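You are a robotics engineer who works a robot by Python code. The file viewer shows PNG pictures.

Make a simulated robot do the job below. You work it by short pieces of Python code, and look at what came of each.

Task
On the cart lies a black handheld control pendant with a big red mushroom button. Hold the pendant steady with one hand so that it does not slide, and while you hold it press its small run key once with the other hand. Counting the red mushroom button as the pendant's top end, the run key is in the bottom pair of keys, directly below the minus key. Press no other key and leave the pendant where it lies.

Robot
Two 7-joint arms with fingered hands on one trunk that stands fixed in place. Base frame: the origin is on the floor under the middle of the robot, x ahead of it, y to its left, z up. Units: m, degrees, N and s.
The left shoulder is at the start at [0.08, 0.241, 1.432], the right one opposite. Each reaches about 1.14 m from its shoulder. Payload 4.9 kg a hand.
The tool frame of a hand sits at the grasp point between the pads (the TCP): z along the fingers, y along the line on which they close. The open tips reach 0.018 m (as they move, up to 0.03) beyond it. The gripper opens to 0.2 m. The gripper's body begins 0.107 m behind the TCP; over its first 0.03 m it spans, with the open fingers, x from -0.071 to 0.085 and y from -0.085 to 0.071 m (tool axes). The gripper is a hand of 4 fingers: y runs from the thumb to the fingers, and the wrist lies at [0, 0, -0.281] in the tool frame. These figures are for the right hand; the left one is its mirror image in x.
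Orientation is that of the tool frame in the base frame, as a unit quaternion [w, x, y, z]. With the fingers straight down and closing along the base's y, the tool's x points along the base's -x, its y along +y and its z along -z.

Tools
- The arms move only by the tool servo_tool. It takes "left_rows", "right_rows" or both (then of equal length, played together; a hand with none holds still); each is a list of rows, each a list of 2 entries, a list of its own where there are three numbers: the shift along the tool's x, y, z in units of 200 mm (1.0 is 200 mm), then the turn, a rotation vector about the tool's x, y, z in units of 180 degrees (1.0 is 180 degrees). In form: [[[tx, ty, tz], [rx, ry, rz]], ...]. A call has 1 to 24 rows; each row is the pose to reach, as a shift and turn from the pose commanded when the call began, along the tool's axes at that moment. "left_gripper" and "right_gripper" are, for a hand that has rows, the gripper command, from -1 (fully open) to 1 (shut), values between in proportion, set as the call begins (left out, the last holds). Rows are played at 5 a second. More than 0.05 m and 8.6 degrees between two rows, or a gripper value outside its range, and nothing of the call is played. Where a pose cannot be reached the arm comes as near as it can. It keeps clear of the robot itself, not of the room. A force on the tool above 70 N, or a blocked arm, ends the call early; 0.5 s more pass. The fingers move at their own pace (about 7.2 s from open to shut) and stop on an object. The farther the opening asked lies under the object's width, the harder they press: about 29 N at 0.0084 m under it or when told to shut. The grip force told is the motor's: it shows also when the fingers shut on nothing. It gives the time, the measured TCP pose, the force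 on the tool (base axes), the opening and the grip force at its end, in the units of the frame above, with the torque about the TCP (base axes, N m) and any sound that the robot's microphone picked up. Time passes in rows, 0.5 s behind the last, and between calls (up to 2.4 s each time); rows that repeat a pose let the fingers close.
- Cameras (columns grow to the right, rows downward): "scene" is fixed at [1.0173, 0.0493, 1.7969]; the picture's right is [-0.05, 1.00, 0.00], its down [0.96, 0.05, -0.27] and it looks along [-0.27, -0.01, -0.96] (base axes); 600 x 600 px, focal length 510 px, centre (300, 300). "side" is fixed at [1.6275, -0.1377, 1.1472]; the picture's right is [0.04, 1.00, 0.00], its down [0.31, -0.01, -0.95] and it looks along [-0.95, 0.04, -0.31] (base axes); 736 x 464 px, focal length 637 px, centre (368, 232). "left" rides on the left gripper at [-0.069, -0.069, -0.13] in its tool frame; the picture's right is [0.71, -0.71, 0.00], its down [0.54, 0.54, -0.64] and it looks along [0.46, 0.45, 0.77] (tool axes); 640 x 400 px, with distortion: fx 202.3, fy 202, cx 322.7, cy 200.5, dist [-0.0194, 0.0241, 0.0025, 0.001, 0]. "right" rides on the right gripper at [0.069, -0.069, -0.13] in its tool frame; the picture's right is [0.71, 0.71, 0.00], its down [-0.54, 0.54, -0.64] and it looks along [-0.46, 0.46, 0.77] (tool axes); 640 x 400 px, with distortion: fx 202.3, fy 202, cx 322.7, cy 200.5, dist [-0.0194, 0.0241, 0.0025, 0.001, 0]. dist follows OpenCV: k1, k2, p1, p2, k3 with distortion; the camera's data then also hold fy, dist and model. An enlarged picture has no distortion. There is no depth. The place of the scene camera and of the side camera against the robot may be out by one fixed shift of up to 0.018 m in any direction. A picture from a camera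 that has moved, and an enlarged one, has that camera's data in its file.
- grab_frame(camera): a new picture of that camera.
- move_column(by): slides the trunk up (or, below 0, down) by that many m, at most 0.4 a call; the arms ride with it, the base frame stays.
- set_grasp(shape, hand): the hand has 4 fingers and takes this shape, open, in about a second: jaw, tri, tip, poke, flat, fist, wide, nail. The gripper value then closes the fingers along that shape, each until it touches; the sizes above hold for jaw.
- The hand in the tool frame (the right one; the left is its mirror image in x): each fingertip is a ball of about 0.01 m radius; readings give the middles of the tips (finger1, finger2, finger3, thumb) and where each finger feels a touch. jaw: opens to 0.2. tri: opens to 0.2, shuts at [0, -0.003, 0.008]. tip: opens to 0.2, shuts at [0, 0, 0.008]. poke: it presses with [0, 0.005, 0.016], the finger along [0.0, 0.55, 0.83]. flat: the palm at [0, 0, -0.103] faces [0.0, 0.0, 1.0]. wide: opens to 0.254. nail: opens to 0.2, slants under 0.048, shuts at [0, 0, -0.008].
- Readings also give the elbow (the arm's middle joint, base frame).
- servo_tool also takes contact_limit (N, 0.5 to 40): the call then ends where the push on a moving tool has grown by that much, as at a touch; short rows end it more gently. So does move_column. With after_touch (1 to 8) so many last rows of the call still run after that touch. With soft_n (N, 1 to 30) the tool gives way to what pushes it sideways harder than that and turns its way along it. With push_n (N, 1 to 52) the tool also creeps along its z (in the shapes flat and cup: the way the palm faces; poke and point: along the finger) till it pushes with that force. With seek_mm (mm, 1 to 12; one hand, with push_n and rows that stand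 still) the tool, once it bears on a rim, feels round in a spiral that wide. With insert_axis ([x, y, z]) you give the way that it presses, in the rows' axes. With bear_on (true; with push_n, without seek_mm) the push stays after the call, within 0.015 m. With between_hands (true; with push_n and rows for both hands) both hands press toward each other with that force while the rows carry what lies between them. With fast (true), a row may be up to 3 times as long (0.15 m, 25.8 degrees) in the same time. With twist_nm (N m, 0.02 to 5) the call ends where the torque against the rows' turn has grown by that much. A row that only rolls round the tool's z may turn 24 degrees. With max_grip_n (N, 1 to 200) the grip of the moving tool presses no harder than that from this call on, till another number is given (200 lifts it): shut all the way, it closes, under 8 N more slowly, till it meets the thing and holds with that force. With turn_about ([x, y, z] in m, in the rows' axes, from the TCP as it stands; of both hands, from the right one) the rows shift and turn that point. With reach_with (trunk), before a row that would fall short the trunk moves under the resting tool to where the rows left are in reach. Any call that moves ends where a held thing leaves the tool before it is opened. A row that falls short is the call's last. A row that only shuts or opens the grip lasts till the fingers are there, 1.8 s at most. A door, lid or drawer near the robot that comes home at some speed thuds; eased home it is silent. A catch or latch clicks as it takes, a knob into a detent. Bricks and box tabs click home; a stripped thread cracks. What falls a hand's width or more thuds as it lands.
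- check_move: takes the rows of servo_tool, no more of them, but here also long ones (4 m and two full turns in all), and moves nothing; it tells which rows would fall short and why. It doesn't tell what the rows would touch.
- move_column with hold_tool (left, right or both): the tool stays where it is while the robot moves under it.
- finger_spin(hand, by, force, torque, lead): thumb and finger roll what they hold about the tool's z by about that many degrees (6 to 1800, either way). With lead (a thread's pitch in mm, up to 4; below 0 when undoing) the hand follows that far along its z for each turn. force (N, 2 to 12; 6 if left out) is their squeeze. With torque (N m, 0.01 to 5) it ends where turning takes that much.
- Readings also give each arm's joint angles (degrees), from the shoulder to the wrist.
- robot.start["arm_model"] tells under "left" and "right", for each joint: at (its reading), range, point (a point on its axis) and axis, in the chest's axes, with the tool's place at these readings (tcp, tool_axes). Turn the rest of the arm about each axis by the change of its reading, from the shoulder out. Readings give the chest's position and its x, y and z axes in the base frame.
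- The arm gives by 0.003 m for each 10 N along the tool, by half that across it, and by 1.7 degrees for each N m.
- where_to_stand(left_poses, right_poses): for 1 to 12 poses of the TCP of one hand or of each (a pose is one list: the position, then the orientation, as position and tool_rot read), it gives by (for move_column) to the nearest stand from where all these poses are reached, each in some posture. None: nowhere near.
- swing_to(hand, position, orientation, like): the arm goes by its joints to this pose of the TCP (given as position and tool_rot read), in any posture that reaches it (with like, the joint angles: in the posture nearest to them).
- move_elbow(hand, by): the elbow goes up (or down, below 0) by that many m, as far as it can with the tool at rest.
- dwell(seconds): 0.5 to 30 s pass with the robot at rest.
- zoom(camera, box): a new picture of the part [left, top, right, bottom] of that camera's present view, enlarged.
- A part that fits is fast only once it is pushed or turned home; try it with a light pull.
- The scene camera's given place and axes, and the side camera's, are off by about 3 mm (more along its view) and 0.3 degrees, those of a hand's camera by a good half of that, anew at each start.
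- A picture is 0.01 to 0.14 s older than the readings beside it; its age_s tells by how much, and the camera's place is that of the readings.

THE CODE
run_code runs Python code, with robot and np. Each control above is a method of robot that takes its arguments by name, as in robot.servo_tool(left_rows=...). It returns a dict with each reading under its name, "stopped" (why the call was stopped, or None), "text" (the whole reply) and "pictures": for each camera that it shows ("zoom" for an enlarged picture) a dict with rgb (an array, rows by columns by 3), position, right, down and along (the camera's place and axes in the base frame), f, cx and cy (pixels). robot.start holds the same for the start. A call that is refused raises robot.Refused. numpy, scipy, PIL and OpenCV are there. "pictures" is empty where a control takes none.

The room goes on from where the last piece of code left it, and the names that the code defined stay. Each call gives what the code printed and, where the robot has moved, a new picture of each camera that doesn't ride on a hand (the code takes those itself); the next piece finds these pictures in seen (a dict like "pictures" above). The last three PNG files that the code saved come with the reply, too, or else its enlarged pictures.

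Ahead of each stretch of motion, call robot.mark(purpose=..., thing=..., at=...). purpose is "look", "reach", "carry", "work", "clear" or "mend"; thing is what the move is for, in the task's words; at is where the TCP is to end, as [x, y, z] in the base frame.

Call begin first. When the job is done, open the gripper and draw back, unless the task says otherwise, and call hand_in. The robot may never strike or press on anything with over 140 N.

Request:
begin()

```text
The code runs in /workdir/runs/start0.
time: 0.0
left_position: [0.4372, 0.239, 1.0193]
left_tool_rot: [0.0, -0.001, 1.0, 0.001]
left_ft_force: [-0.2, 0.1, 0.8]
left_torque: [-0.01, 0.0, -0.03]
left_finger_gap: 0.2
left_grasp_force: 0.1
left_shape: jaw
left_fingertips: [[-0.1104, 0.0003, 0.0074], [0.0002, 0.1103, 0.0083], [0.1104, -0.0001, 0.0083], [0.0, -0.1103, 0.0081]]
left_joint angles: [106.3, -50.6, -83.3, 139.8, -57.9, -115.2, 28.9]
left_elbow: [0.2125, -0.074, 1.1466]
right_position: [0.6929, -0.3528, 1.0495]
right_tool_rot: [-0.001, 0.0, 1.0, 0.0]
right_ft_force: [-0.2, 0.4, 0.3]
right_torque: [0.02, -0.03, 0.03]
right_finger_gap: 0.1998
right_grasp_force: 0.1
right_shape: jaw
right_fingertips: [[0.109, -0.0005, 0.0082], [0.0001, 0.1089, 0.0086], [-0.1093, 0.0004, 0.0083], [-0.0001, -0.1099, 0.0082]]
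right_joint angles: [51.8, 53.0, -64.1, 98.4, 52.7, -115.5, -61.0]
right_elbow: [0.3396, -0.5081, 1.1766]
trunk travel left (down, up): [-0.45, 0.39]
chest position: [0.0044, -0.0022, 1.4328]
chest axes: [[1.0, -0.0002, -0.0038], [0.0002, 1.0, 0.0019], [0.0038, -0.0019, 1.0]]
at 0 s; pictures: scene, side
```

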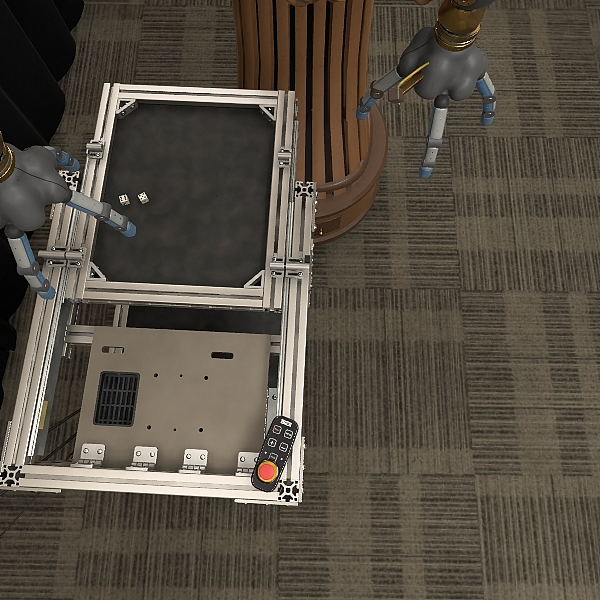

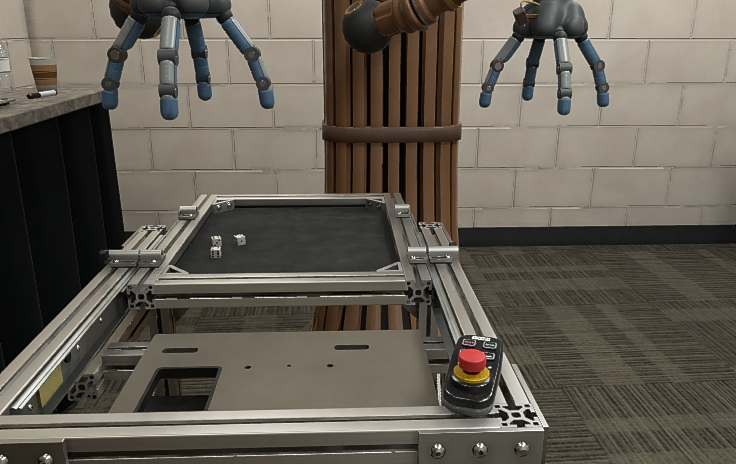

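```python
from PIL import Image
z1=robot.zoom(camera="scene", box=[225,400,325,500])
z2=robot.zoom(camera="side", box=[410,320,540,430])
for z in (z1,z2):
    p=z['pictures']['zoom']; print({k:(v if k!='rgb' else v.shape) for k,v in p.items()})
Image.fromarray(z1['pictures']['zoom']['rgb']).save('z1.png')
Image.fromarray(z2['pictures']['zoom']['rgb']).save('z2.png')
print(robot.start.keys())
print(robot.start['arm_model'])
for c,p in robot.start['pictures'].items(): print(c,{k:(v if k!='rgb' else v.shape) for k,v in p.items()})
```

```text
{'position': array([1.0173, 0.0493, 1.7969]), 'right': array([-0.0493,  0.9988,  0.    ]), 'down': array([ 0.9609,  0.0474, -0.2726]), 'along': array([-0.2723, -0.0134, -0.9621]), 'f': 3057.7, 'cx': 450.0, 'cy': -600.0, 'age_s': 0.04, 'rgb': (600, 600, 3)}
{'position': array([ 1.6275, -0.1377,  1.1472]), 'right': array([0.0407, 0.9992, 0.    ]), 'down': array([ 0.3053, -0.0125, -0.9522]), 'along': array([-0.9514,  0.0388, -0.3056]), 'f': 2688.7, 'cx': -83.3, 'cy': -371.2, 'age_s': 0.033, 'rgb': (464, 736, 3)}
dict_keys(['stopped', 'text', 'time', 'left_position', 'left_tool_rot', 'left_ft_force', 'left_torque', 'left_finger_gap', 'left_grasp_force', 'left_shape', 'left_fingertips', 'left_joint angles', 'left_elbow', 'right_position', 'right_tool_rot', 'right_ft_force', 'right_torque', 'right_finger_gap', 'right_grasp_force', 'right_shape', 'right_fingertips', 'right_joint angles', 'right_elbow', 'trunk travel left (down, up)', 'chest position', 'chest axes', 'pictures', 'arm_model'])
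{'left': {'at': [106.26, -50.64, -83.29, 139.84, -57.9, -115.21, 28.89], 'range': [[-107.0, 107.0], [-66.0, 124.0], [-147.0, 147.0], [2.0, 147.0], [-164.0, 164.0], [-115.0, 115.0], [-172.0, 172.0]], 'point': [[0.0741, 0.2439, 0.1103], [0.0745, 0.2437, 0.0], [0.1039, 0.144, -0.0848], [0.211, -0.0743, -0.2863], [0.3038, 0.0217, -0.2496], [0.4258, 0.2443, -0.1298], [0.4262, 0.2441, -0.1998]], 'axis': [[-0.0038, 0.0019, 1.0], [0.96, 0.2799, 0.0031], [-0.2188, 0.7435, 0.632], [0.2855, -0.5706, 0.77], [-0.4346, -0.7932, -0.4266], [0.8753, -0.4835, 0.0073], [-0.0068, 0.0029, 1.0]], 'slides': [False, False, False, False, False, False, False], 'tcp': [0.4277, 0.2435, -0.4105], 'tool_axes': [[-1.0, 0.0004, -0.0068], [0.0004, 1.0, -0.0029], [0.0068, -0.0029, -1.0]]}, 'right': {'at': [51.76, 53.01, -64.13, 98.36, 52.69, -115.5, -60.99], 'range': [[-107.0, 107.0], [-66.0, 124.0], [-147.0, 147.0], [2.0, 147.0], [-164.0, 164.0], [-115.0, 115.0], [-172.0, 172.0]], 'point': [[0.0741, -0.2379, 0.1112], [0.0745, -0.2381, 0.0009], [0.1412, -0.3225, -0.0794], [0.3325, -0.5047, -0.2523], [0.462, -0.4703, -0.2173], [0.6828, -0.3471, -0.0953], [0.6832, -0.3473, -0.1653]], 'axis': [[0.0038, -0.0019, -1.0], [-0.7855, -0.6189, -0.0018], [0.4966, -0.6285, -0.5986], [-0.0105, -0.6939, 0.72], [0.7865, 0.4389, 0.4345], [0.4848, -0.8746, 0.0059], [0.0066, -0.0031, -1.0]], 'slides': [False, False, False, False, False, False, False], 'tcp': [0.6846, -0.348, -0.376], 'tool_axes': [[-1.0, 0.0002, -0.0066], [0.0002, 1.0, -0.0031], [0.0066, -0.0031, -1.0]]}}
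scene {'position': array([1.0173, 0.0493, 1.7969]), 'right': array([-0.0493,  0.9988,  0.    ]), 'down': array([ 0.9609,  0.0474, -0.2726]), 'along': array([-0.2723, -0.0134, -0.9621]), 'f': 509.6, 'cx': 300.0, 'cy': 300.0, 'age_s': 0.04, 'rgb': (600, 600, 3)}
right {'position': array([ 0.6254, -0.4203,  1.1808]), 'right': array([-7.072e-01,  7.070e-01,  5.000e-04]), 'down': array([0.5418, 0.5416, 0.6428]), 'along': array([ 0.4542,  0.4548, -0.7661]), 'f': 202.3, 'cx': 322.7, 'cy': 200.5, 'fy': 202.0, 'dist': array([-0.0194,  0.0241,  0.0025,  0.001 ,  0.    ]), 'model': 'radial', 'age_s': 0.022, 'rgb': (400, 640, 3)}
left {'position': array([0.5051, 0.1705, 1.1484]), 'right': array([-7.072e-01, -7.071e-01, -4.000e-04]), 'down': array([-0.5414,  0.5411,  0.6436]), 'along': array([-0.4548,  0.4554, -0.7654]), 'f': 202.3, 'cx': 322.7, 'cy': 200.5, 'fy': 202.0, 'dist': array([-0.0194,  0.0241,  0.0025,  0.001 ,  0.    ]), 'model': 'radial', 'age_s': 0.044, 'rgb': (400, 640, 3)}
side {'position': array([ 1.6275, -0.1377,  1.1472]), 'right': array([0.0407, 0.9992, 0.    ]), 'down': array([ 0.3053, -0.0125, -0.9522]), 'along': array([-0.9514,  0.0388, -0.3056]), 'f': 637.4, 'cx': 368.0, 'cy': 232.0, 'age_s': 0.033, 'rgb': (464, 736, 3)}
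at 0 s; pictures: z1.png, z2.png
```

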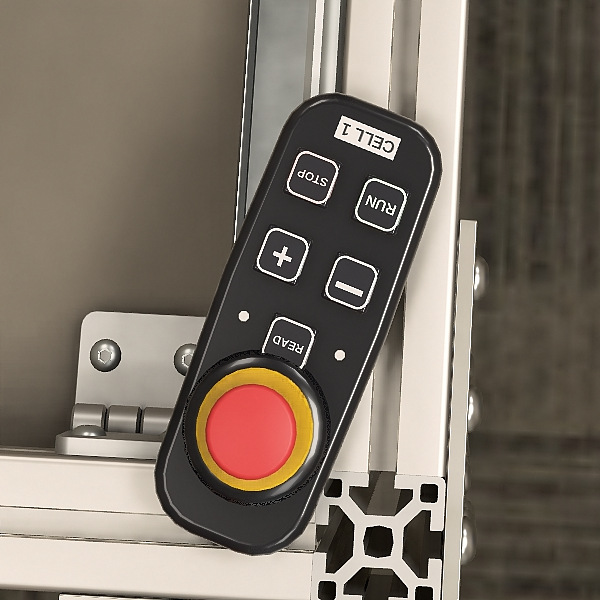

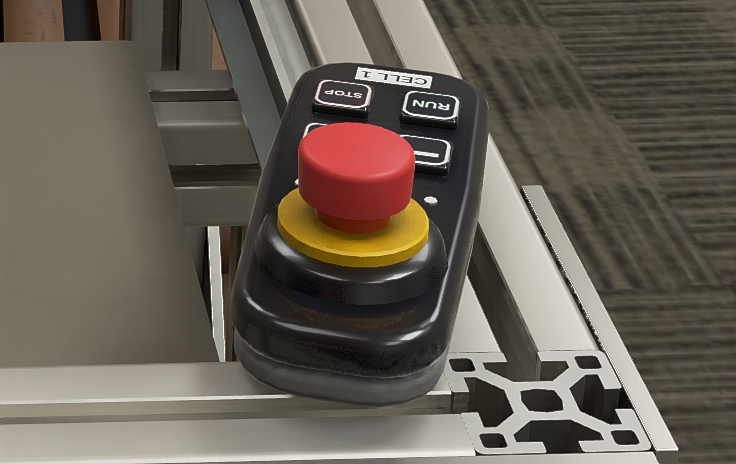

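```python
import cv2
from scipy.spatial.transform import Rotation as R
P1=z1['pictures']['zoom']; P2=z2['pictures']['zoom']
def ray(p,u,v):
    if 'dist' in p and p['dist'] is not None:
        K=np.array([[p['f'],0,p['cx']],[0,p.get('fy',p['f']),p['cy']],[0,0,1]])
        x,y=cv2.undistortPoints(np.array([[[u,v]]],float),K,np.array(p['dist']))[0,0]
    else:
        x=(u-p['cx'])/p['f']; y=(v-p['cy'])/p['f']
    d=x*np.array(p['right'])+y*np.array(p['down'])+np.array(p['along'])
    return np.array(p['position']),d/np.linalg.norm(d)
def tri(*rs):
    A=np.zeros((3,3));b=np.zeros(3)
    for o,d in rs:
        M=np.eye(3)-np.outer(d,d);A+=M;b+=M@o
    x=np.linalg.solve(A,b)
    return x,[round(float(np.linalg.norm(np.cross(x-o,d))),4) for o,d in rs]
def onz(p,u,v,z):
    o,d=ray(p,u,v); return o+d*(z-o[2])/d[2]
def proj(p,X):
    d=np.array(X)-p['position']; 
    x=d@p['right']/(d@p['along']); y=d@p['down']/(d@p['along'])
    if 'dist' in p and p['dist'] is not None:
        K=np.array([[p['f'],0,p['cx']],[0,p.get('fy',p['f']),p['cy']],[0,0,1]])
        return cv2.projectPoints(np.array([[x,y,1.]]),np.zeros(3),np.zeros(3),K,np.array(p['dist']))[0][0,0]
    return np.array([p['cx']+p['f']*x,p['cy']+p['f']*y])
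np.set_printoptions(precision=4,suppress=True)
F={'run':((381,205),(430,105)),'stop':((313,178),(343,94)),'label':((368,138),(393,77)),'red':((250,432),(356,151)),'led':((340,355),(431,200)),'post':((378,541),(542,400)),'posthole_ul':((334,490),(463,365)),'posthole_ur':((429,494),(586,363)),'posthole_ll':((327,590),(492,440)),'minus':((351,282),(423,151))}
for k,(a,b) in F.items(): print(k,*tri(ray(P1,*a),ray(P2,*b)))
S=robot.start
def Rq(q): return R.from_quat([q[1],q[2],q[3],q[0]])
for h in('left','right'):
    for t in S[h+'_fingertips']:
        X=np.array(S[h+'_position'])+Rq(S[h+'_tool_rot']).apply(t)
        print(h,X,proj(S['pictures']['scene'],X),proj(S['pictures']['side'],X))
a=robot.zoom(camera="scene", box=[345,40,505,200])['pictures']['zoom']
b=robot.zoom(camera="side", box=[465,20,625,130])['pictures']['zoom']
def draw(p,pts,name,r=0.01):
    im=p['rgb'].copy()
    for X in pts:
        u=proj(p,X); rr=r*p['f']/((np.array(X)-p['position'])@p['along'])
        cv2.circle(im,(int(round(u[0])),int(round(u[1]))),int(max(2,rr)),(0,255,0),1)
    Image.fromarray(im).save(name)
tl=[np.array(S['left_position'])+Rq(S['left_tool_rot']).apply(t) for t in S['left_fingertips']]
draw(a,tl,'a.png');draw(b,tl,'b.png')
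Image.fromarray(np.vstack([S['pictures']['left']['rgb'],S['pictures']['right']['rgb']])).save('c.png')
```

```text
run [0.9994 0.025  0.812 ] [0.0021, 0.0021]
stop [0.9924 0.0033 0.812 ] [0.0021, 0.0021]
label [0.9793 0.0196 0.8099] [0.0022, 0.0022]
red [ 1.0672 -0.0096  0.8365] [0.0018, 0.0018]
led [1.0447 0.015  0.81  ] [0.0019, 0.0019]
post [1.0996 0.0294 0.7893] [0.0017, 0.0017]
posthole_ul [1.0853 0.0147 0.7896] [0.002, 0.002]
posthole_ur [1.085  0.0442 0.7891] [0.0021, 0.0021]
posthole_ll [1.1145 0.0143 0.7893] [0.0019, 0.0019]
minus [1.023  0.0174 0.8117] [0.0016, 0.0016]
left [0.5476 0.2395 1.0119] [423.3572 167.8674] [563.9039 111.0523]
left [0.4368 0.3493 1.0112] [483.8428 115.5132] [602.0442 103.7324]
left [0.3268 0.2387 1.011 ] [420.8028  61.7137] [527.216   97.9298]
left [0.4374 0.1287 1.011 ] [360.2326 110.6663] [485.2133 104.4604]
right [ 0.5839 -0.3533  1.0415] [ 71.7744 162.3537] [206.3333  97.0447]
right [ 0.6928 -0.2439  1.0409] [127.8731 225.6152] [267.8683 105.0117]
right [ 0.8022 -0.3524  1.041 ] [ 48.4213 287.323 ] [172.592  115.3278]
right [ 0.693  -0.4627  1.0413] [ -7.0714 219.4643] [113.5772 105.476 ]
at 0 s; pictures: a.png, b.png, c.png
```

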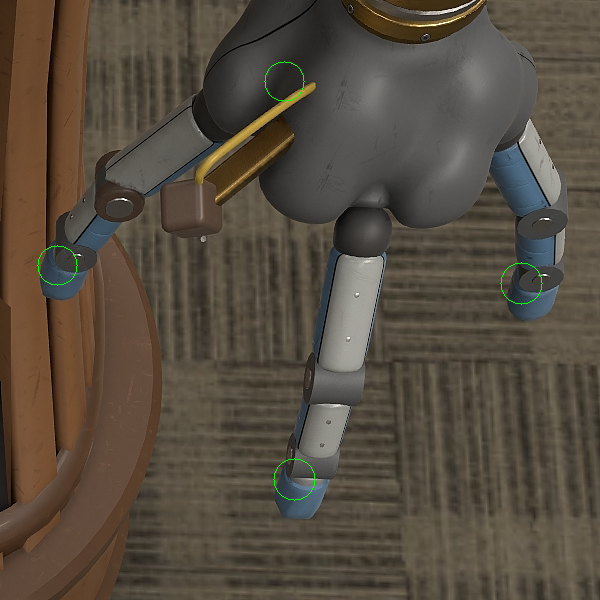

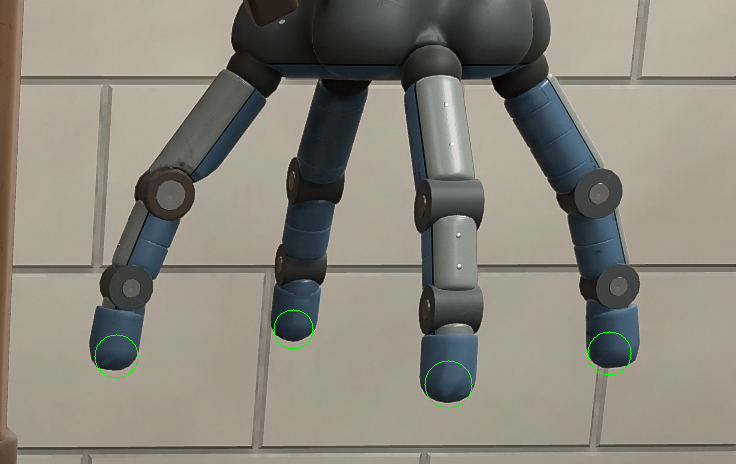

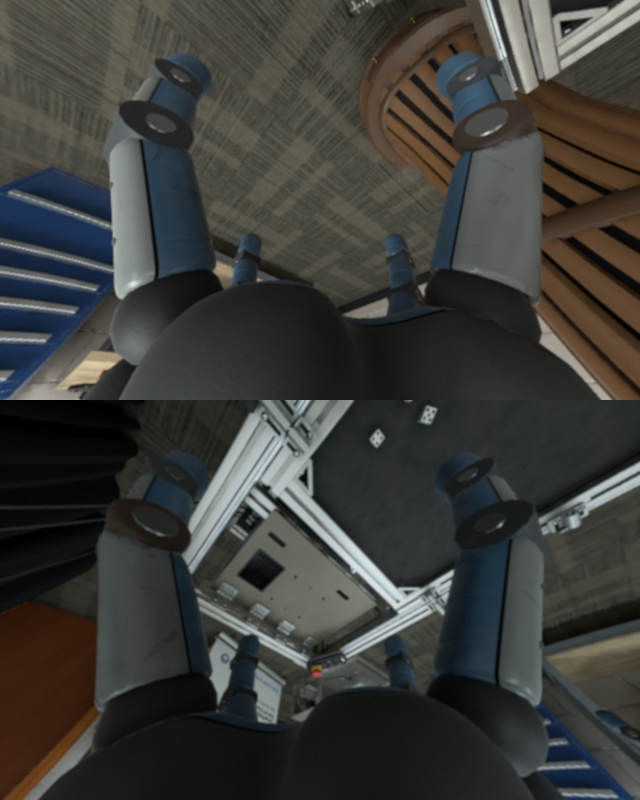

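```python
rz0=robot.zoom(camera="right", box=[275,230,381,296])['pictures']['zoom']
print({k:(v if k!='rgb' else v.shape) for k,v in rz0.items()})
Image.fromarray(rz0['rgb']).resize((1280,800),Image.LANCZOS).save('a.png')
a2=robot.zoom(camera="scene", box=[10,170,150,310])['pictures']['zoom']
b2=robot.zoom(camera="side", box=[95,15,285,135])['pictures']['zoom']
tr=[np.array(S['right_position'])+Rq(S['right_tool_rot']).apply(t) for t in S['right_fingertips']]
draw(a2,tr,'b.png');draw(b2,tr,'c.png')
```

```text
{'position': array([ 0.6254, -0.4203,  1.1808]), 'right': array([-0.7072,  0.707 ,  0.0005]), 'down': array([0.5418, 0.5416, 0.6428]), 'along': array([ 0.4542,  0.4548, -0.7661]), 'f': 1211.7, 'cx': 288.5, 'cy': -176.5, 'age_s': 0.022, 'rgb': (397, 640, 3)}
at 0 s; pictures: a.png, b.png, c.png
```

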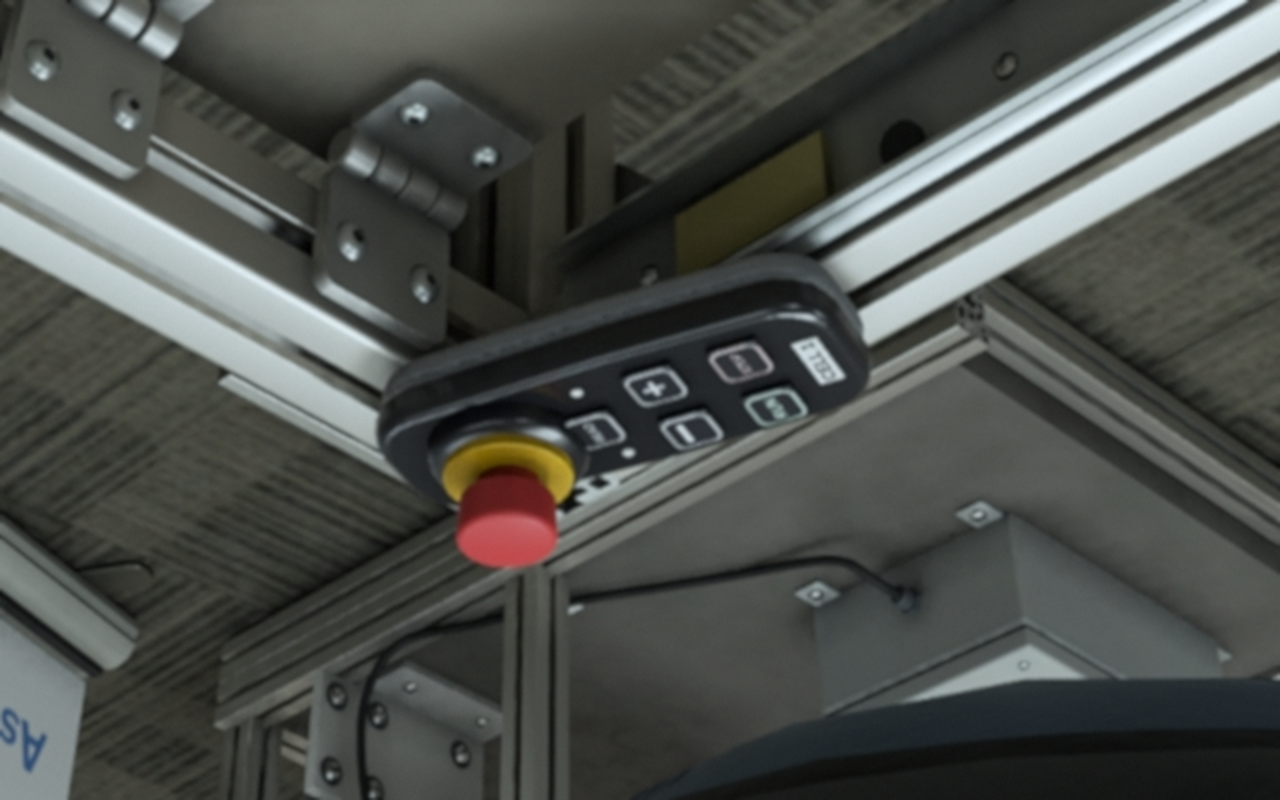

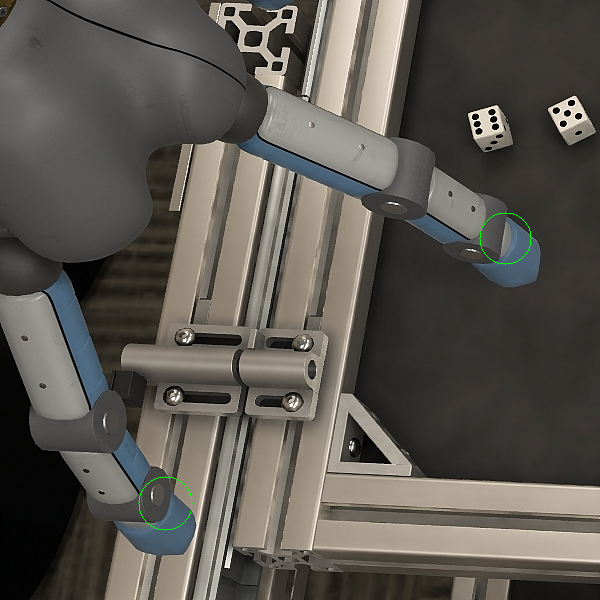

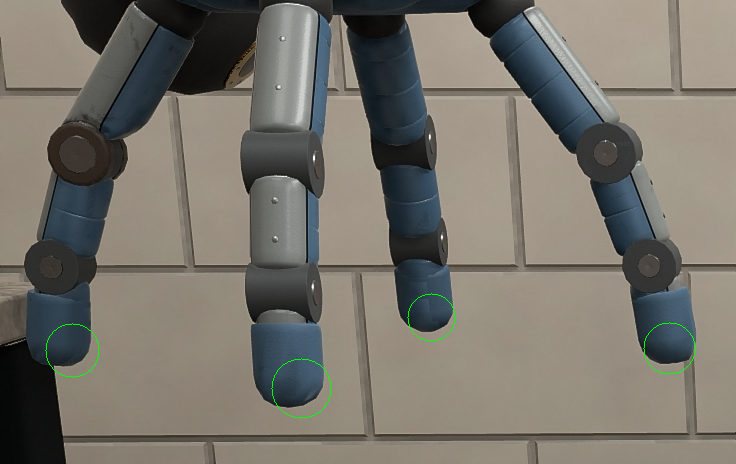

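```python
w1=robot.zoom(camera="scene", box=[130,290,350,510])['pictures']['zoom']
w2=robot.zoom(camera="side", box=[260,262,580,464])['pictures']['zoom']
Image.fromarray(w1['rgb']).resize((1200,1200),Image.LANCZOS).save('a.png')
Image.fromarray(w2['rgb']).resize((1472,928),Image.LANCZOS).save('b.png')
w3=robot.zoom(camera="side", box=[415,348,537,425])['pictures']['zoom']
Image.fromarray((255*(w3['rgb']/255.)**0.6).astype(np.uint8)).resize((1472,928),Image.LANCZOS).save('c.png')
```

```text
at 0 s; pictures: a.png, b.png, c.png
```

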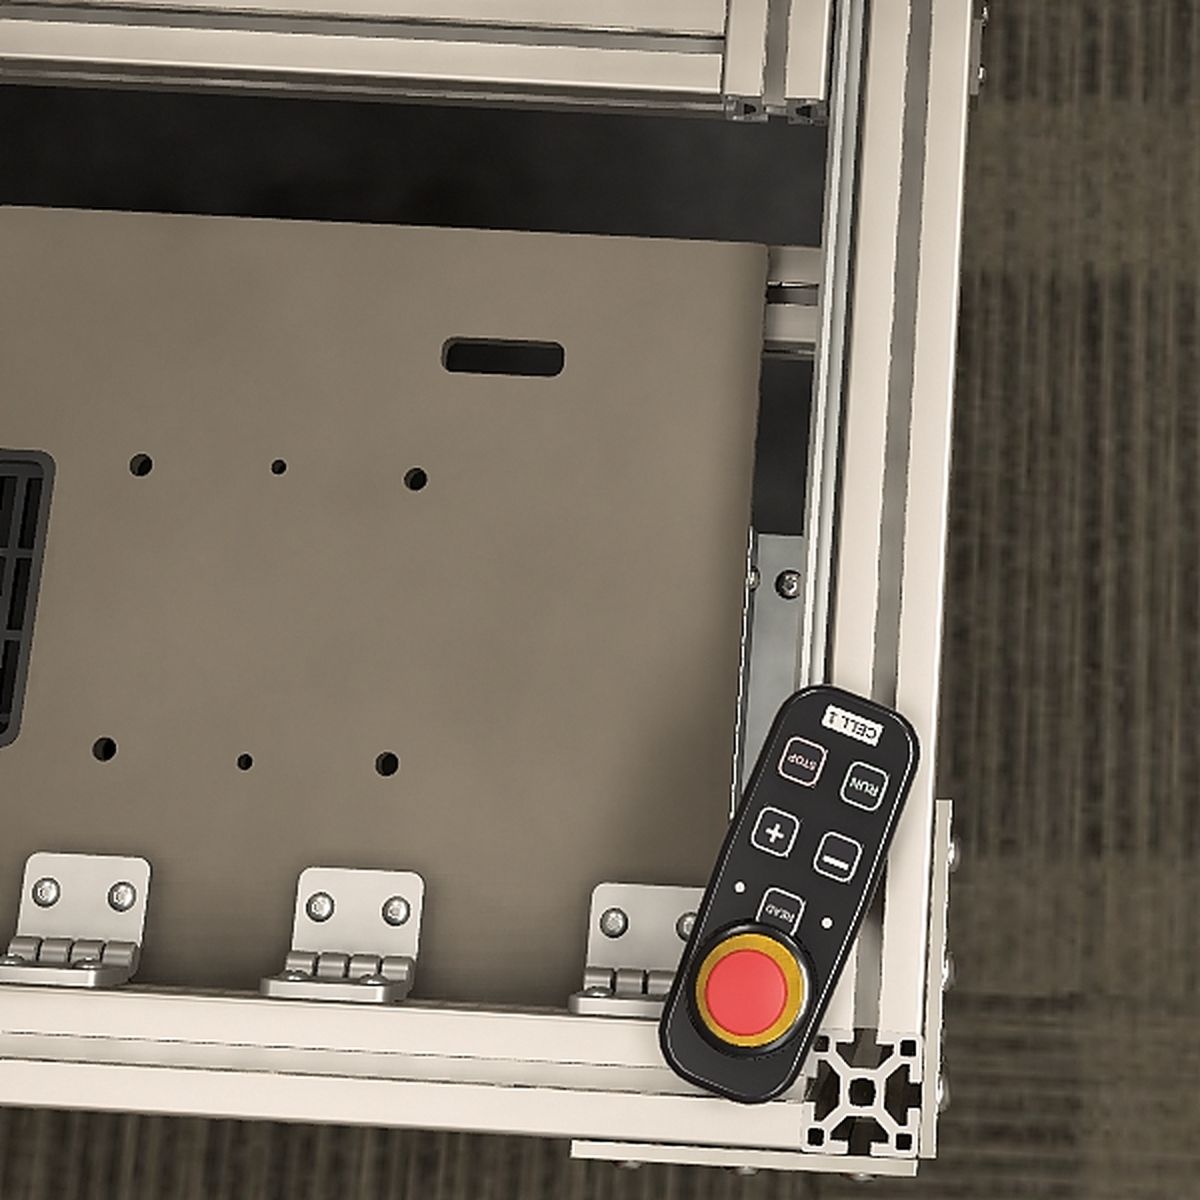

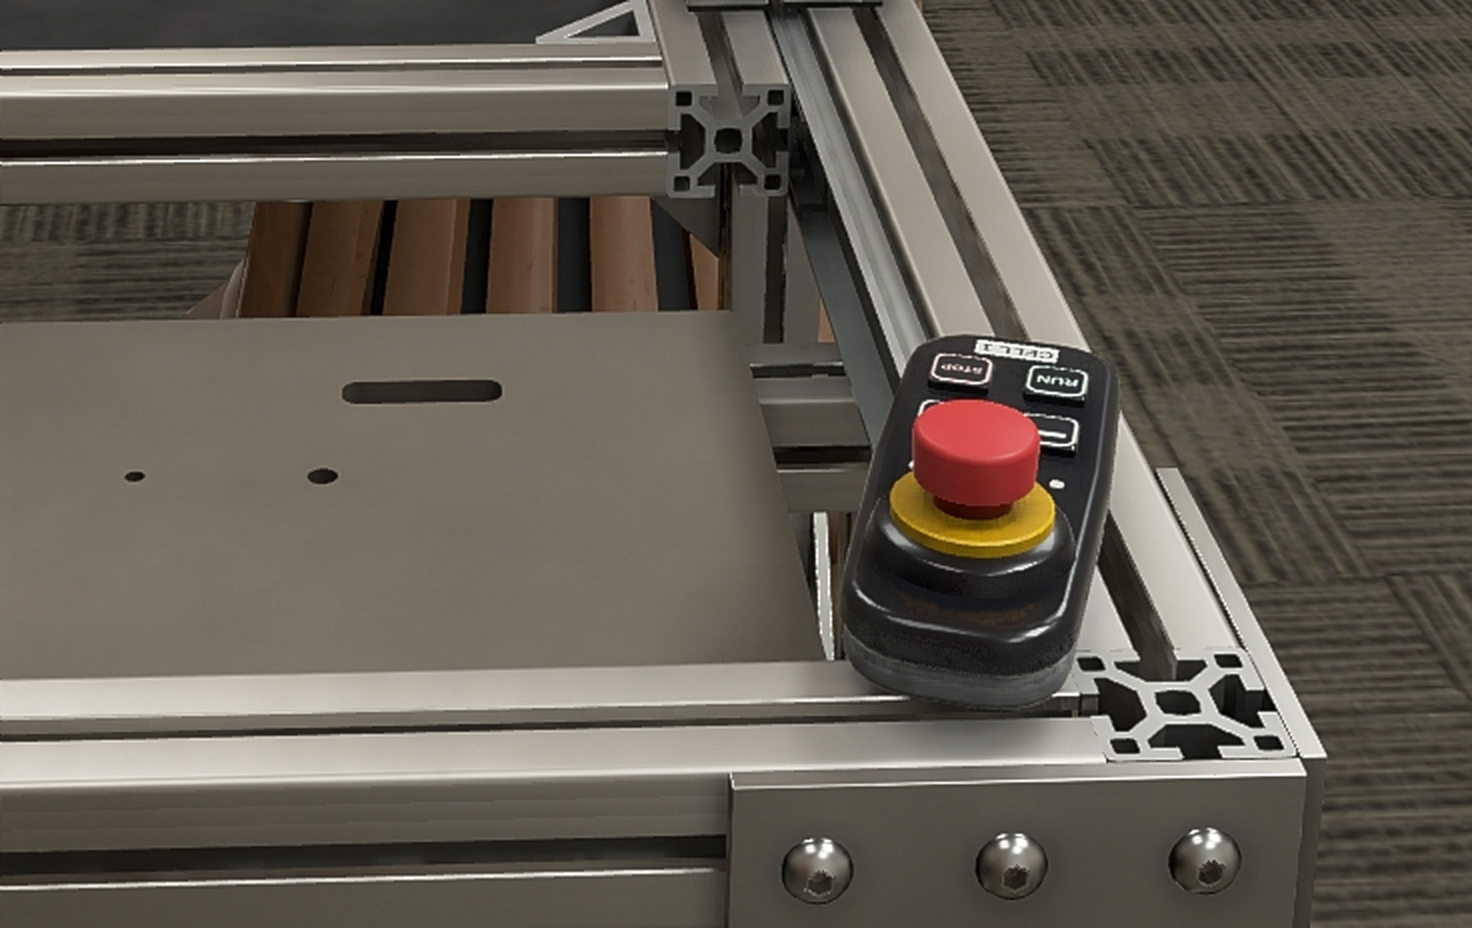

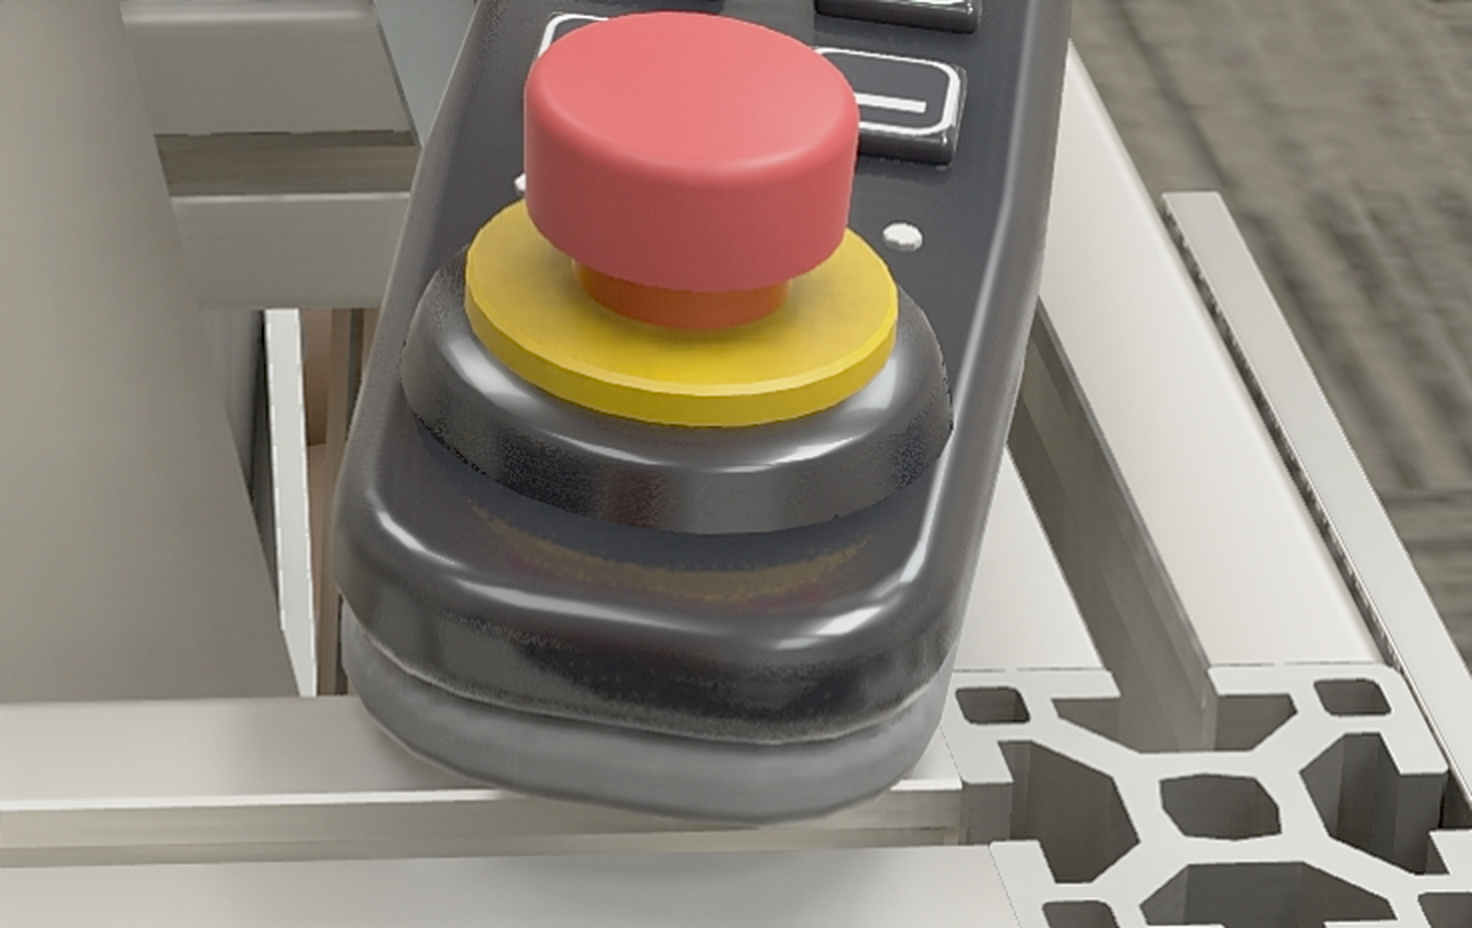

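```python
from scipy.optimize import least_squares
# observations: (camera name, picture, point key or known xyz, pixel, sigma in m)
OBS=[]
for i,px in {0:(297,499),1:(529,301),3:(60,281)}.items(): OBS.append(('scene',a,tl[i],px,0.0015))
for i,px in {0:(447,379),1:(610,346),2:(294,322),3:(115,349)}.items(): OBS.append(('side',b,tl[i],px,0.0012))
for i,px in {1:(513,261),2:(168,528)}.items(): OBS.append(('scene',a2,tr[i],px,0.0015))
for i,px in {0:(427,308),1:(668,337),2:(288,377),3:(61,339)}.items(): OBS.append(('side',b2,tr[i],px,0.0012))
for k,(p,q) in F.items():
    s=0.001 if k in('red','minus') else 0.0004
    OBS.append(('scene',P1,k,p,0.0004));OBS.append(('side',P2,k,q,s))
OBS+= [('scene',P1,'plus',(283,255),0.0004),('scene',P1,'led2',(244,316),0.0004)]
for k,px in {'run':(776,407),'stop':(741,362),'label':(818,361),'red':(507,541),'led':(628,453),'led2':(577,393),'plus':(655,387),'minus':(691,430)}.items():
    OBS.append(('right',rz0,k,(px[0]/2,px[1]/2),0.001 if k=='red' else 0.0006))
for k,(p,q) in {'h1':((415,479),(322,476)),'h2':((279,467),(135,476)),'slot':((503,357),(422,391))}.items():
    OBS.append(('scene',w1,k,(p[0]/2,p[1]/2),0.0007));OBS.append(('side',w2,k,(q[0]/2,q[1]/2),0.0007))
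CAMS=['scene','side','right','left']
def corr(cam,p,x):
    i=CAMS.index(cam); t=x[3+6*i:6+6*i]; r=x[6+6*i:9+6*i]
    M=np.array([p['right'],p['down'],p['along']]).T
    M2=M@R.from_rotvec(r).as_matrix()
    q=dict(p); q['position']=np.array(p['position'])+M@t+(x[:3] if i<2 else 0)
    q['right'],q['down'],q['along']=M2.T
    return q
def BA(OBS):
    keys=sorted({o[2] for o in OBS if isinstance(o[2],str)})
    X0=[tri(*[ray(o[1],*o[3]) for o in OBS if isinstance(o[2],str) and o[2]==k])[0] for k in keys]
    sig=np.r_[[0.009]*3,[0.003,0.003,0.005],[np.radians(.3)]*3,[0.003,0.003,0.005],[np.radians(.3)]*3,[0.0017,0.0017,0.003],[np.radians(.18)]*3,[0.0017,0.0017,0.003],[np.radians(.18)]*3]
    def f(x):
        r=[x[:27]/sig]
        for cam,p,k,px,s in OBS:
            X=x[27+3*keys.index(k):30+3*keys.index(k)] if isinstance(k,str) else k
            q=corr(cam,p,x); dep=(X-q['position'])@q['along']
            r.append((proj(q,X)-np.array(px))*dep/q['f']/s)
        return np.concatenate(r)
    s=least_squares(f,np.r_[np.zeros(27),np.concatenate(X0)],x_scale=0.001)
    cov=np.linalg.inv(s.jac.T@s.jac); sd=np.sqrt(np.diag(cov))
    return s.x[:27],{k:s.x[27+3*i:30+3*i] for i,k in enumerate(keys)},{k:sd[27+3*i:30+3*i] for i,k in enumerate(keys)},s
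cx,PT,SD,s=BA(OBS)
print(cx.reshape(-1,3),s.cost,np.abs(s.fun).max())
for k in PT: print(k,PT[k],SD[k])
C1=corr('scene',P1,cx)
u=PT['red']-(PT['run']+PT['stop'])/2;u[2]=0;u/=np.linalg.norm(u);v=np.cross([0,0,1],u);print(u,v)
O=(PT['run']+PT['stop'])/2;O[2]=PT['post'][2]
def pc(X): d=np.array(X)-O; return np.array([d@u,d@v,d[2]])
for k in PT: print(k,pc(PT[k]))
for px in [(335,93),(410,119),(441,165),(400,290),(380,350),(345,440),(310,520),(262,555),(185,530),(155,480),(180,400),(215,300),(240,235),(285,125)]:
    print(px,pc(onz(C1,*px,O[2]+0.012)))
W1=corr('scene',w1,cx)
for n,px in {'rail in':(833,680),'rail out':(940,680),'rail in0':(868,10),'rail out0':(970,10),'slide':(803,670),'front in':(560,1012),'front in2':(10,985),'tray edge':(700,93),'tray edge2':(10,60),'hinge':(572,1000)}.items(): print(n,onz(W1,px[0]/2,px[1]/2,O[2]))
```

```text
[[-0.0073 -0.0016  0.0004]
 [-0.0005 -0.0014 -0.0008]
 [-0.0002 -0.0001 -0.0007]
 [ 0.0004  0.0007 -0.0007]
 [-0.0037  0.0028 -0.0024]
 [ 0.0007 -0.0016  0.001 ]
 [ 0.0038  0.0016 -0.0004]
 [-0.     -0.     -0.    ]
 [-0.      0.      0.    ]] 8.400793987614945 1.2167883311612222
h1 [ 0.8848 -0.156   0.7254] [0.0014 0.0009 0.0014]
h2 [ 0.8828 -0.2088  0.7254] [0.0015 0.0009 0.0014]
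label [0.9715 0.0193 0.8067] [0.0011 0.001  0.0013]
led [1.0373 0.0146 0.807 ] [0.0011 0.0011 0.0014]
led2 [ 1.0271 -0.0159  0.807 ] [0.0011 0.0011 0.0015]
minus [1.0154 0.0168 0.8087] [0.0011 0.0011 0.0015]
plus [ 1.0083 -0.005   0.8087] [0.0011 0.001  0.0015]
post [1.0924 0.0291 0.7864] [0.0012 0.0012 0.0016]
posthole_ll [1.1074 0.014  0.7864] [0.0012 0.0012 0.0016]
posthole_ul [1.0781 0.0143 0.7866] [0.0012 0.0011 0.0016]
posthole_ur [1.0778 0.0439 0.7862] [0.0012 0.0012 0.0016]
red [ 1.0597 -0.0101  0.834 ] [0.0011 0.0011 0.0016]
run [0.9917 0.0246 0.8088] [0.0011 0.001  0.0014]
slot [ 0.8359 -0.1267  0.7255] [0.0014 0.0009 0.0013]
stop [0.9846 0.0029 0.8087] [0.0011 0.001  0.0013]
[ 0.9487 -0.3163  0.    ] [ 0.3163  0.9487 -0.    ]
h1 [-0.0444 -0.1938 -0.0609]
h2 [-0.0295 -0.2445 -0.0609]
label [-0.0175 -0.      0.0203]
led [0.0463 0.0163 0.0207]
led2 [ 0.0463 -0.0158  0.0206]
minus [0.0249 0.0115 0.0223]
plus [ 0.0251 -0.0114  0.0224]
post [0.094  0.0476 0.    ]
posthole_ll [0.1131 0.0379 0.    ]
posthole_ul [0.0851 0.029  0.0003]
posthole_ur [ 0.0755  0.0569 -0.0002]
red [0.0755 0.     0.0476]
run [-0.      0.0115  0.0225]
slot [-0.1    -0.1814 -0.0609]
stop [ 0.     -0.0115  0.0223]
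(335, 93) [-0.027  -0.0152  0.012 ]
(410, 119) [-0.0282  0.0101  0.012 ]
(441, 165) [-0.0185  0.0245  0.012 ]
(400, 290) [0.0216 0.0263 0.012 ]
(380, 350) [0.0406 0.0271 0.012 ]
(345, 440) [0.0694 0.0269 0.012 ]
(310, 520) [0.095  0.0255 0.012 ]
(262, 555) [0.1097 0.0156 0.012 ]
(185, 530) [ 0.1116 -0.0092  0.012 ]
(155, 480) [ 0.1016 -0.0235  0.012 ]
(180, 400) [ 0.0771 -0.0254  0.012 ]
(215, 300) [ 0.0455 -0.0266  0.012 ]
(240, 235) [ 0.0245 -0.0268  0.012 ]
(285, 125) [-0.012  -0.0263  0.012 ]
rail in [0.9553 0.011  0.7864]
rail out [0.9534 0.049  0.7864]
rail in0 [0.7062 0.0095 0.7864]
rail out0 [0.7043 0.0483 0.7864]
slide [0.9524 0.0001 0.7864]
front in [ 1.0717 -0.0764  0.7864]
front in2 [ 1.0724 -0.267   0.7864]
tray edge [ 0.742  -0.0519  0.7864]
tray edge2 [ 0.7422 -0.3134  0.7864]
hinge [ 1.0676 -0.0726  0.7864]
at 0 s; pictures: none, as the robot has not moved
```

```python
from scipy.optimize import differential_evolution, minimize
from scipy.spatial.distance import cdist
B=np.array([u,v,[0,0,1]]).T   # pendant->base
def seg(p,q,r0,r1,n): 
    t=np.linspace(0,1,n)[:,None]; return np.c_[np.array(p)*(1-t)+np.array(q)*t, r0*(1-t)+r1*t]
def finger(dirv,pts):
    d=np.array([dirv[0],dirv[1],0.]); P=[d*r+np.array([0,0,z]) for r,z in pts]
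    return np.vstack([seg(P[0],P[1],0.016,0.016,6),seg(P[1],P[2],0.016,0.015,5)[1:],seg(P[2],P[3],0.015,0.0105,4)[1:]])
def jawpts(r):
    b=np.array([0.06,-0.116]);dip=np.array([r,-0.019]);L1,L2=0.0665,0.0435
    D=min(np.linalg.norm(dip-b),L1+L2-1e-5);a0=np.arctan2(dip[0]-b[0],dip[1]-b[1])+np.arccos((L1**2+D**2-L2**2)/(2*L1*D))
    return [b,b+L1*np.array([np.sin(a0),np.cos(a0)]),dip,(r,0.008)]
DIRS=[(1,0),(0,1),(-1,0),(0,-1)]
def body(hand):
    s=1 if hand=='right' else -1
    L=[[0,0,-0.145,0.045]]+[[0.045*d[0],0.045*d[1],-0.137,0.031] for d in DIRS]+[[0.032*a_,0.032*b_,-0.137,0.03] for a_ in(1,-1) for b_ in(1,-1)]
    L+=[[s*0.074,-0.074,-0.14,0.022],[s*0.055,-0.055,-0.155,0.015]]
    return np.vstack([L,seg([0,0,-0.17],[0,0,-0.281],0.04,0.05,5)])
def jawmodel(hand,r): return np.vstack([finger(d,jawpts(r)) for d in DIRS]+[body(hand)])
CURL=[(0.06,-0.116),(0.091,-0.057),(0.055,-0.033),(0.035,-0.052)]
POKE=[(0.06,-0.116),(0.037,-0.053),(0.0154,-0.0145),(0.0005,0.008)]
def pokemodel(hand): return np.vstack([finger(d,CURL) for d in DIRS[:3]]+[finger(DIRS[3],POKE),body(hand)])
def place(M,p,Rm): return np.c_[M[:,:3]@Rm.T+p,M[:,3]]
def sdbox(P,lo,hi):
    c=(np.array(lo)+hi)/2;h=(np.array(hi)-lo)/2;q=np.abs(P-c)-h
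    return np.linalg.norm(np.maximum(q,0),axis=1)+np.minimum(q.max(1),0)
zt=O[2]
CART=[([0.5,0.0,0.70],[1.113,0.055,zt]),([1.067,-0.55,0.70],[1.118,0.055,zt]),([0.33,-0.5,0.74],[0.745,0.0,zt]),([0.78,-0.45,0.70],[1.07,0.0,0.7255]),([0.64,-0.04,0.78],[0.70,0.06,0.81])]
def cartd(W): return np.min([sdbox(W[:,:3],*b) for b in CART],axis=0)-W[:,3]
def pendd(W):
    Q=(W[:,:3]-O)@B
    return sdbox(Q,[-0.025,-0.023,0.004],[0.108,0.023,0.016])-0.004-W[:,3]
def ctrld(W,skiprun=False):
    Q=(W[:,:3]-O)@B
    ds=[np.hypot(np.maximum(np.hypot(Q[:,0]-0.0755,Q[:,1])-0.015,0),np.maximum(np.abs(Q[:,2]-0.039)-0.009,0))]
    for i,(a_,b_) in enumerate([(0,0.0115),(0,-0.0115),(0.025,0.0115),(0.025,-0.0115),(0.05,0)]):
        if i==0 and skiprun: continue
        ds.append(sdbox(Q,[a_-0.008,b_-0.008,0.02],[a_+0.008,b_+0.008,0.0225]))
    return np.min(ds,axis=0)-W[:,3]
def holdpose(hand,ug,psi,hl,hr,th,pair,r=None):
    # chord from right tip to left tip
    w=0.037
    pl=np.array([ug-w*np.tan(psi),w,hl]);pr=np.array([ug+w*np.tan(psi),-w,hr])
    e=pl-pr;L=np.linalg.norm(e);e/=L
    f=np.cross(e,[0,0,1]);f/=np.linalg.norm(f);n=np.cross(f,e)
    z=f*np.sin(th)-n*np.cos(th); up=f*np.cos(th)+n*np.sin(th)
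    dn=np.array([pair[0],pair[1],0])/np.sqrt(2)  # tool dir that points down-slope
    Mt=np.array([dn,np.cross([0,0,1],dn),[0,0,1]]).T; Mw=np.array([-up,np.cross(z,-up),z]).T
    Rm=B@Mw@Mt.T
    rr=L/np.sqrt(2) if r is None else r
    return O+B@((pl+pr)/2+up*rr/np.sqrt(2)-0.008*z),Rm,L/np.sqrt(2)
def pokepose(az,th,roll,tipc):
    d=np.array([np.cos(az)*np.sin(th),np.sin(az)*np.sin(th),np.cos(th)]);z=-d
    y=np.array([np.cos(az)*np.cos(th),np.sin(az)*np.cos(th),-np.sin(th)])
    Rm=np.array([np.cross(y,z),y,z]).T@R.from_rotvec([0,0,roll]).as_matrix()
    return tipc-Rm@np.array([0,-0.0005,0.008]),Rm
SH={'left':np.array([0.079,0.241,1.20]),'right':np.array([0.079,-0.241,1.20])}
def hh(A,Bm): return (cdist(A[:,:3],Bm[:,:3])-A[:,3:4]-Bm[:,3][None]).min()
def evalc(x,hold,pair,verbose=False):
    poke='left' if hold=='right' else 'right'
    p,Rm,r=holdpose(hold,*x[:5],pair)
    H=place(jawmodel(hold,r),p,Rm)
    tipc=PT['run']+[0,0,0.009]
    p2,R2=pokepose(*x[5:8],tipc); K=place(PM[poke],p2,R2)
    c1=min(hh(H,K),hh(H,K+[0,0,0.015,0]))
    nt=np.ones(len(H),bool); nt[[11,12,24,25,37,38,50,51]]=False
    nk=np.ones(len(K),bool); nk[[49,50,51]]=False
    c2=cartd(H[nt]).min()+0.012; c3=min(cartd(K[nk]).min(),ctrld(K[nk],True).min()+0.008,pendd(K[nk]).min()+0.008); c4=ctrld(H).min()+0.015
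    c5=cartd(H[~nt]).min()
    r1=np.linalg.norm(p-0.281*Rm[:,2]-SH[hold]);r2=np.linalg.norm(p2-0.281*R2[:,2]-SH[poke])
    ft=np.degrees(np.arccos(-(R2@[0,0.55,0.835])[2]))
    if verbose: print(hold,pair,'u %.3f psi %.0f hl %.3f hr %.3f th %.0f | az %.0f th %.0f roll %.0f'%(x[0],np.degrees(x[1]),x[2],x[3],*np.degrees(x[4:8])),'clear',np.array([c1,c2,c3,c4,c5]),'reach',round(r1,3),round(r2,3),'ftilt',round(ft))
    return -min(c1,c3)+3*max(0,0.018-min(c2,c4))+3*max(0,0.002-c5)+2*max(0,r1-0.84)+2*max(0,r2-0.84)+0.002*max(0,ft-35)
PM={h:pokemodel(h) for h in('left','right')}
import time;t0=time.time()
RES={}
for hold in('right','left'):
  for pair in[(1,-1),(-1,-1)]:
    for ur in[(-0.012,0.04),(0.04,0.092)]:
        bd=[ur,(-0.26,0.26),(0.007,0.015),(0.007,0.015),(0.5,1.25),(1.2,5.0),(0.3,1.3),(-1.8,1.8)]
        s=differential_evolution(evalc,bd,args=(hold,pair),maxiter=45,popsize=10,seed=1,polish=False)
        RES[hold,pair,ur]=s.x; evalc(s.x,hold,pair,True)
print(time.time()-t0)
```

```text
right (1, -1) u -0.008 psi 9 hl 0.013 hr 0.008 th 43 | az 121 th 67 roll 7 clear [-0.0049  0.0247  0.0087  0.0228  0.0026] reach 0.795 0.823 ftilt 34
right (1, -1) u 0.041 psi 14 hl 0.015 hr 0.012 th 46 | az 117 th 65 roll 1 clear [-0.0093  0.0256  0.009   0.0161  0.0042] reach 0.823 0.836 ftilt 32
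right (-1, -1) u -0.008 psi 5 hl 0.014 hr 0.007 th 30 | az 130 th 68 roll -8 clear [-0.0062  0.0281 -0.0053  0.021   0.0037] reach 0.839 0.789 ftilt 35
right (-1, -1) u 0.069 psi 7 hl 0.013 hr 0.009 th 55 | az 119 th 65 roll -9 clear [-0.0203  0.0219  0.0035  0.018   0.0025] reach 0.832 0.829 ftilt 32
left (1, -1) u -0.008 psi -12 hl 0.013 hr 0.013 th 63 | az 244 th 54 roll -2 clear [-0.0098  0.0189  0.0173  0.0224  0.0028] reach 0.74 0.839 ftilt 21
left (1, -1) u 0.056 psi -7 hl 0.013 hr 0.015 th 45 | az 197 th 61 roll 28 clear [-0.0233  0.0245 -0.0243  0.0186  0.0027] reach 0.839 0.738 ftilt 34
left (-1, -1) u -0.010 psi -14 hl 0.013 hr 0.014 th 65 | az 244 th 52 roll -10 clear [-0.0098  0.0184  0.0177  0.0229  0.0022] reach 0.74 0.839 ftilt 20
left (-1, -1) u 0.043 psi -9 hl 0.014 hr 0.014 th 43 | az 231 th 66 roll 16 clear [-0.0118  0.0261 -0.0033  0.0179  0.0039] reach 0.833 0.794 ftilt 35
34.077136516571045
at 0 s; pictures: none, as the robot has not moved
```

```python
SPLAY=[(0.06,-0.116),(0.101,-0.064),(0.128,-0.031),(0.145,-0.010)]
def tipmodel(hand,r): return np.vstack([finger(d,jawpts(r) if d[0]==0 else SPLAY) for d in DIRS]+[body(hand)])
def outline(sv,side):
    # tip centre on the offset outline; sv = arc coordinate (u on the straight part)
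    rc=0.018+0.010; u0=-0.011
    if sv>=u0: return np.array([sv,side*0.037]),np.array([0,side*1.])
    an=(u0-sv)/rc; n=np.array([-np.sin(an),side*np.cos(an)]); return np.array([u0,side*0.009])+rc*n,n
def pinchpose(sl,sr,hl,hr,th,sgn):
    (pl,nl),(pr,nr)=outline(sl,1),outline(sr,-1); pl=np.r_[pl,hl];pr=np.r_[pr,hr]
    e=pl-pr;L=np.linalg.norm(e);e/=L
    f=np.cross(e,[0,0,1]);f/=np.linalg.norm(f);n=np.cross(f,e)
    z=f*np.sin(th)-n*np.cos(th); y=sgn*e
    return O+B@((pl+pr)/2-0.008*z),B@np.array([np.cross(y,z),y,z]).T,L/2,np.degrees([np.arccos(e[:2]@nl),np.arccos(-e[:2]@nr)])
def eval2(x,sgn,amax,verbose=False):
    p,Rm,r,an=pinchpose(*x[:5],sgn)
    H=place(tipmodel('left',r),p,Rm)
    p2,R2=pokepose(*x[5:8],PT['run']+[0,0,0.009]); K=place(PM['right'],p2,R2)
    c1=min(hh(H,K),hh(H,K+[0,0,0.015,0]))
    nt=np.ones(len(H),bool); nt[[23,24,25,49,50,51]]=False
    nk=np.ones(len(K),bool); nk[[49,50,51]]=False
    c2=cartd(H[nt]).min()+0.006; c3=min(cartd(K[nk]).min(),ctrld(K[nk],True).min()+0.008,pendd(K[nk]).min()+0.008); c4=ctrld(H).min()+0.015
    c5=cartd(H[~nt]).min()
    r1=np.linalg.norm(p-0.281*Rm[:,2]-SH['left']);r2=np.linalg.norm(p2-0.281*R2[:,2]-SH['right'])
    ft=np.degrees(np.arccos(-(R2@[0,0.55,0.835])[2]))
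    if verbose: print(sgn,'sl %.3f sr %.3f hl %.3f hr %.3f th %.0f | az %.0f th %.0f roll %.0f'%(*x[:4],*np.degrees(x[4:8])),an,'clear',np.array([c1,c2,c3,c4,c5]),'reach',round(r1,3),round(r2,3),'ftilt',round(ft))
    return -min(c1,c3)+3*max(0,0.016-min(c2,c4))+3*max(0,0.003-c5)+2*max(0,r1-0.84)+2*max(0,r2-0.84)+0.002*max(0,ft-35)+0.003*max(0,an.max()-amax)
for sgn in(1,-1):
  for amax in (12,18,24):
    bd=[(-0.02,0.03),(-0.035,0.02),(0.007,0.015),(0.007,0.015),(0.5,1.4),(3.3,5.0),(0.3,1.3),(-1.8,1.8)]
    s=differential_evolution(eval2,bd,args=(sgn,amax),maxiter=70,popsize=10,seed=1,polish=False)
    RES[sgn,amax]=s.x; eval2(s.x,sgn,amax,True)
```

```text
1 sl 0.003 sr -0.013 hl 0.014 hr 0.015 th 29 | az 233 th 65 roll -22 [11.9586  7.6375] clear [-0.006   0.0163  0.0124  0.0215  0.0033] reach 0.814 0.799 ftilt 35
1 sl -0.006 sr -0.028 hl 0.014 hr 0.012 th 61 | az 244 th 56 roll 8 [17.5054 17.9162] clear [-0.0024  0.0161  0.0165  0.0229  0.0038] reach 0.738 0.839 ftilt 23
1 sl 0.029 sr 0.006 hl 0.014 hr 0.015 th 29 | az 226 th 67 roll 9 [17.2789 17.2789] clear [-0.0041  0.0186 -0.0032  0.0181  0.003 ] reach 0.839 0.781 ftilt 35
-1 sl -0.001 sr -0.017 hl 0.014 hr 0.014 th 32 | az 233 th 59 roll -12 [11.769   0.1597] clear [-0.0064  0.0161  0.0182  0.0215  0.0035] reach 0.797 0.801 ftilt 27
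-1 sl 0.004 sr -0.018 hl 0.014 hr 0.013 th 37 | az 226 th 58 roll -20 [16.6264  2.4808] clear [-0.0064  0.023   0.0191  0.0221  0.003 ] reach 0.787 0.781 ftilt 28
-1 sl -0.003 sr -0.034 hl 0.014 hr 0.015 th 67 | az 244 th 54 roll 8 [23.6474 23.7959] clear [0.0039 0.0161 0.0177 0.023  0.0036] reach 0.755 0.84 ftilt 22
at 0 s; pictures: none, as the robot has not moved
```

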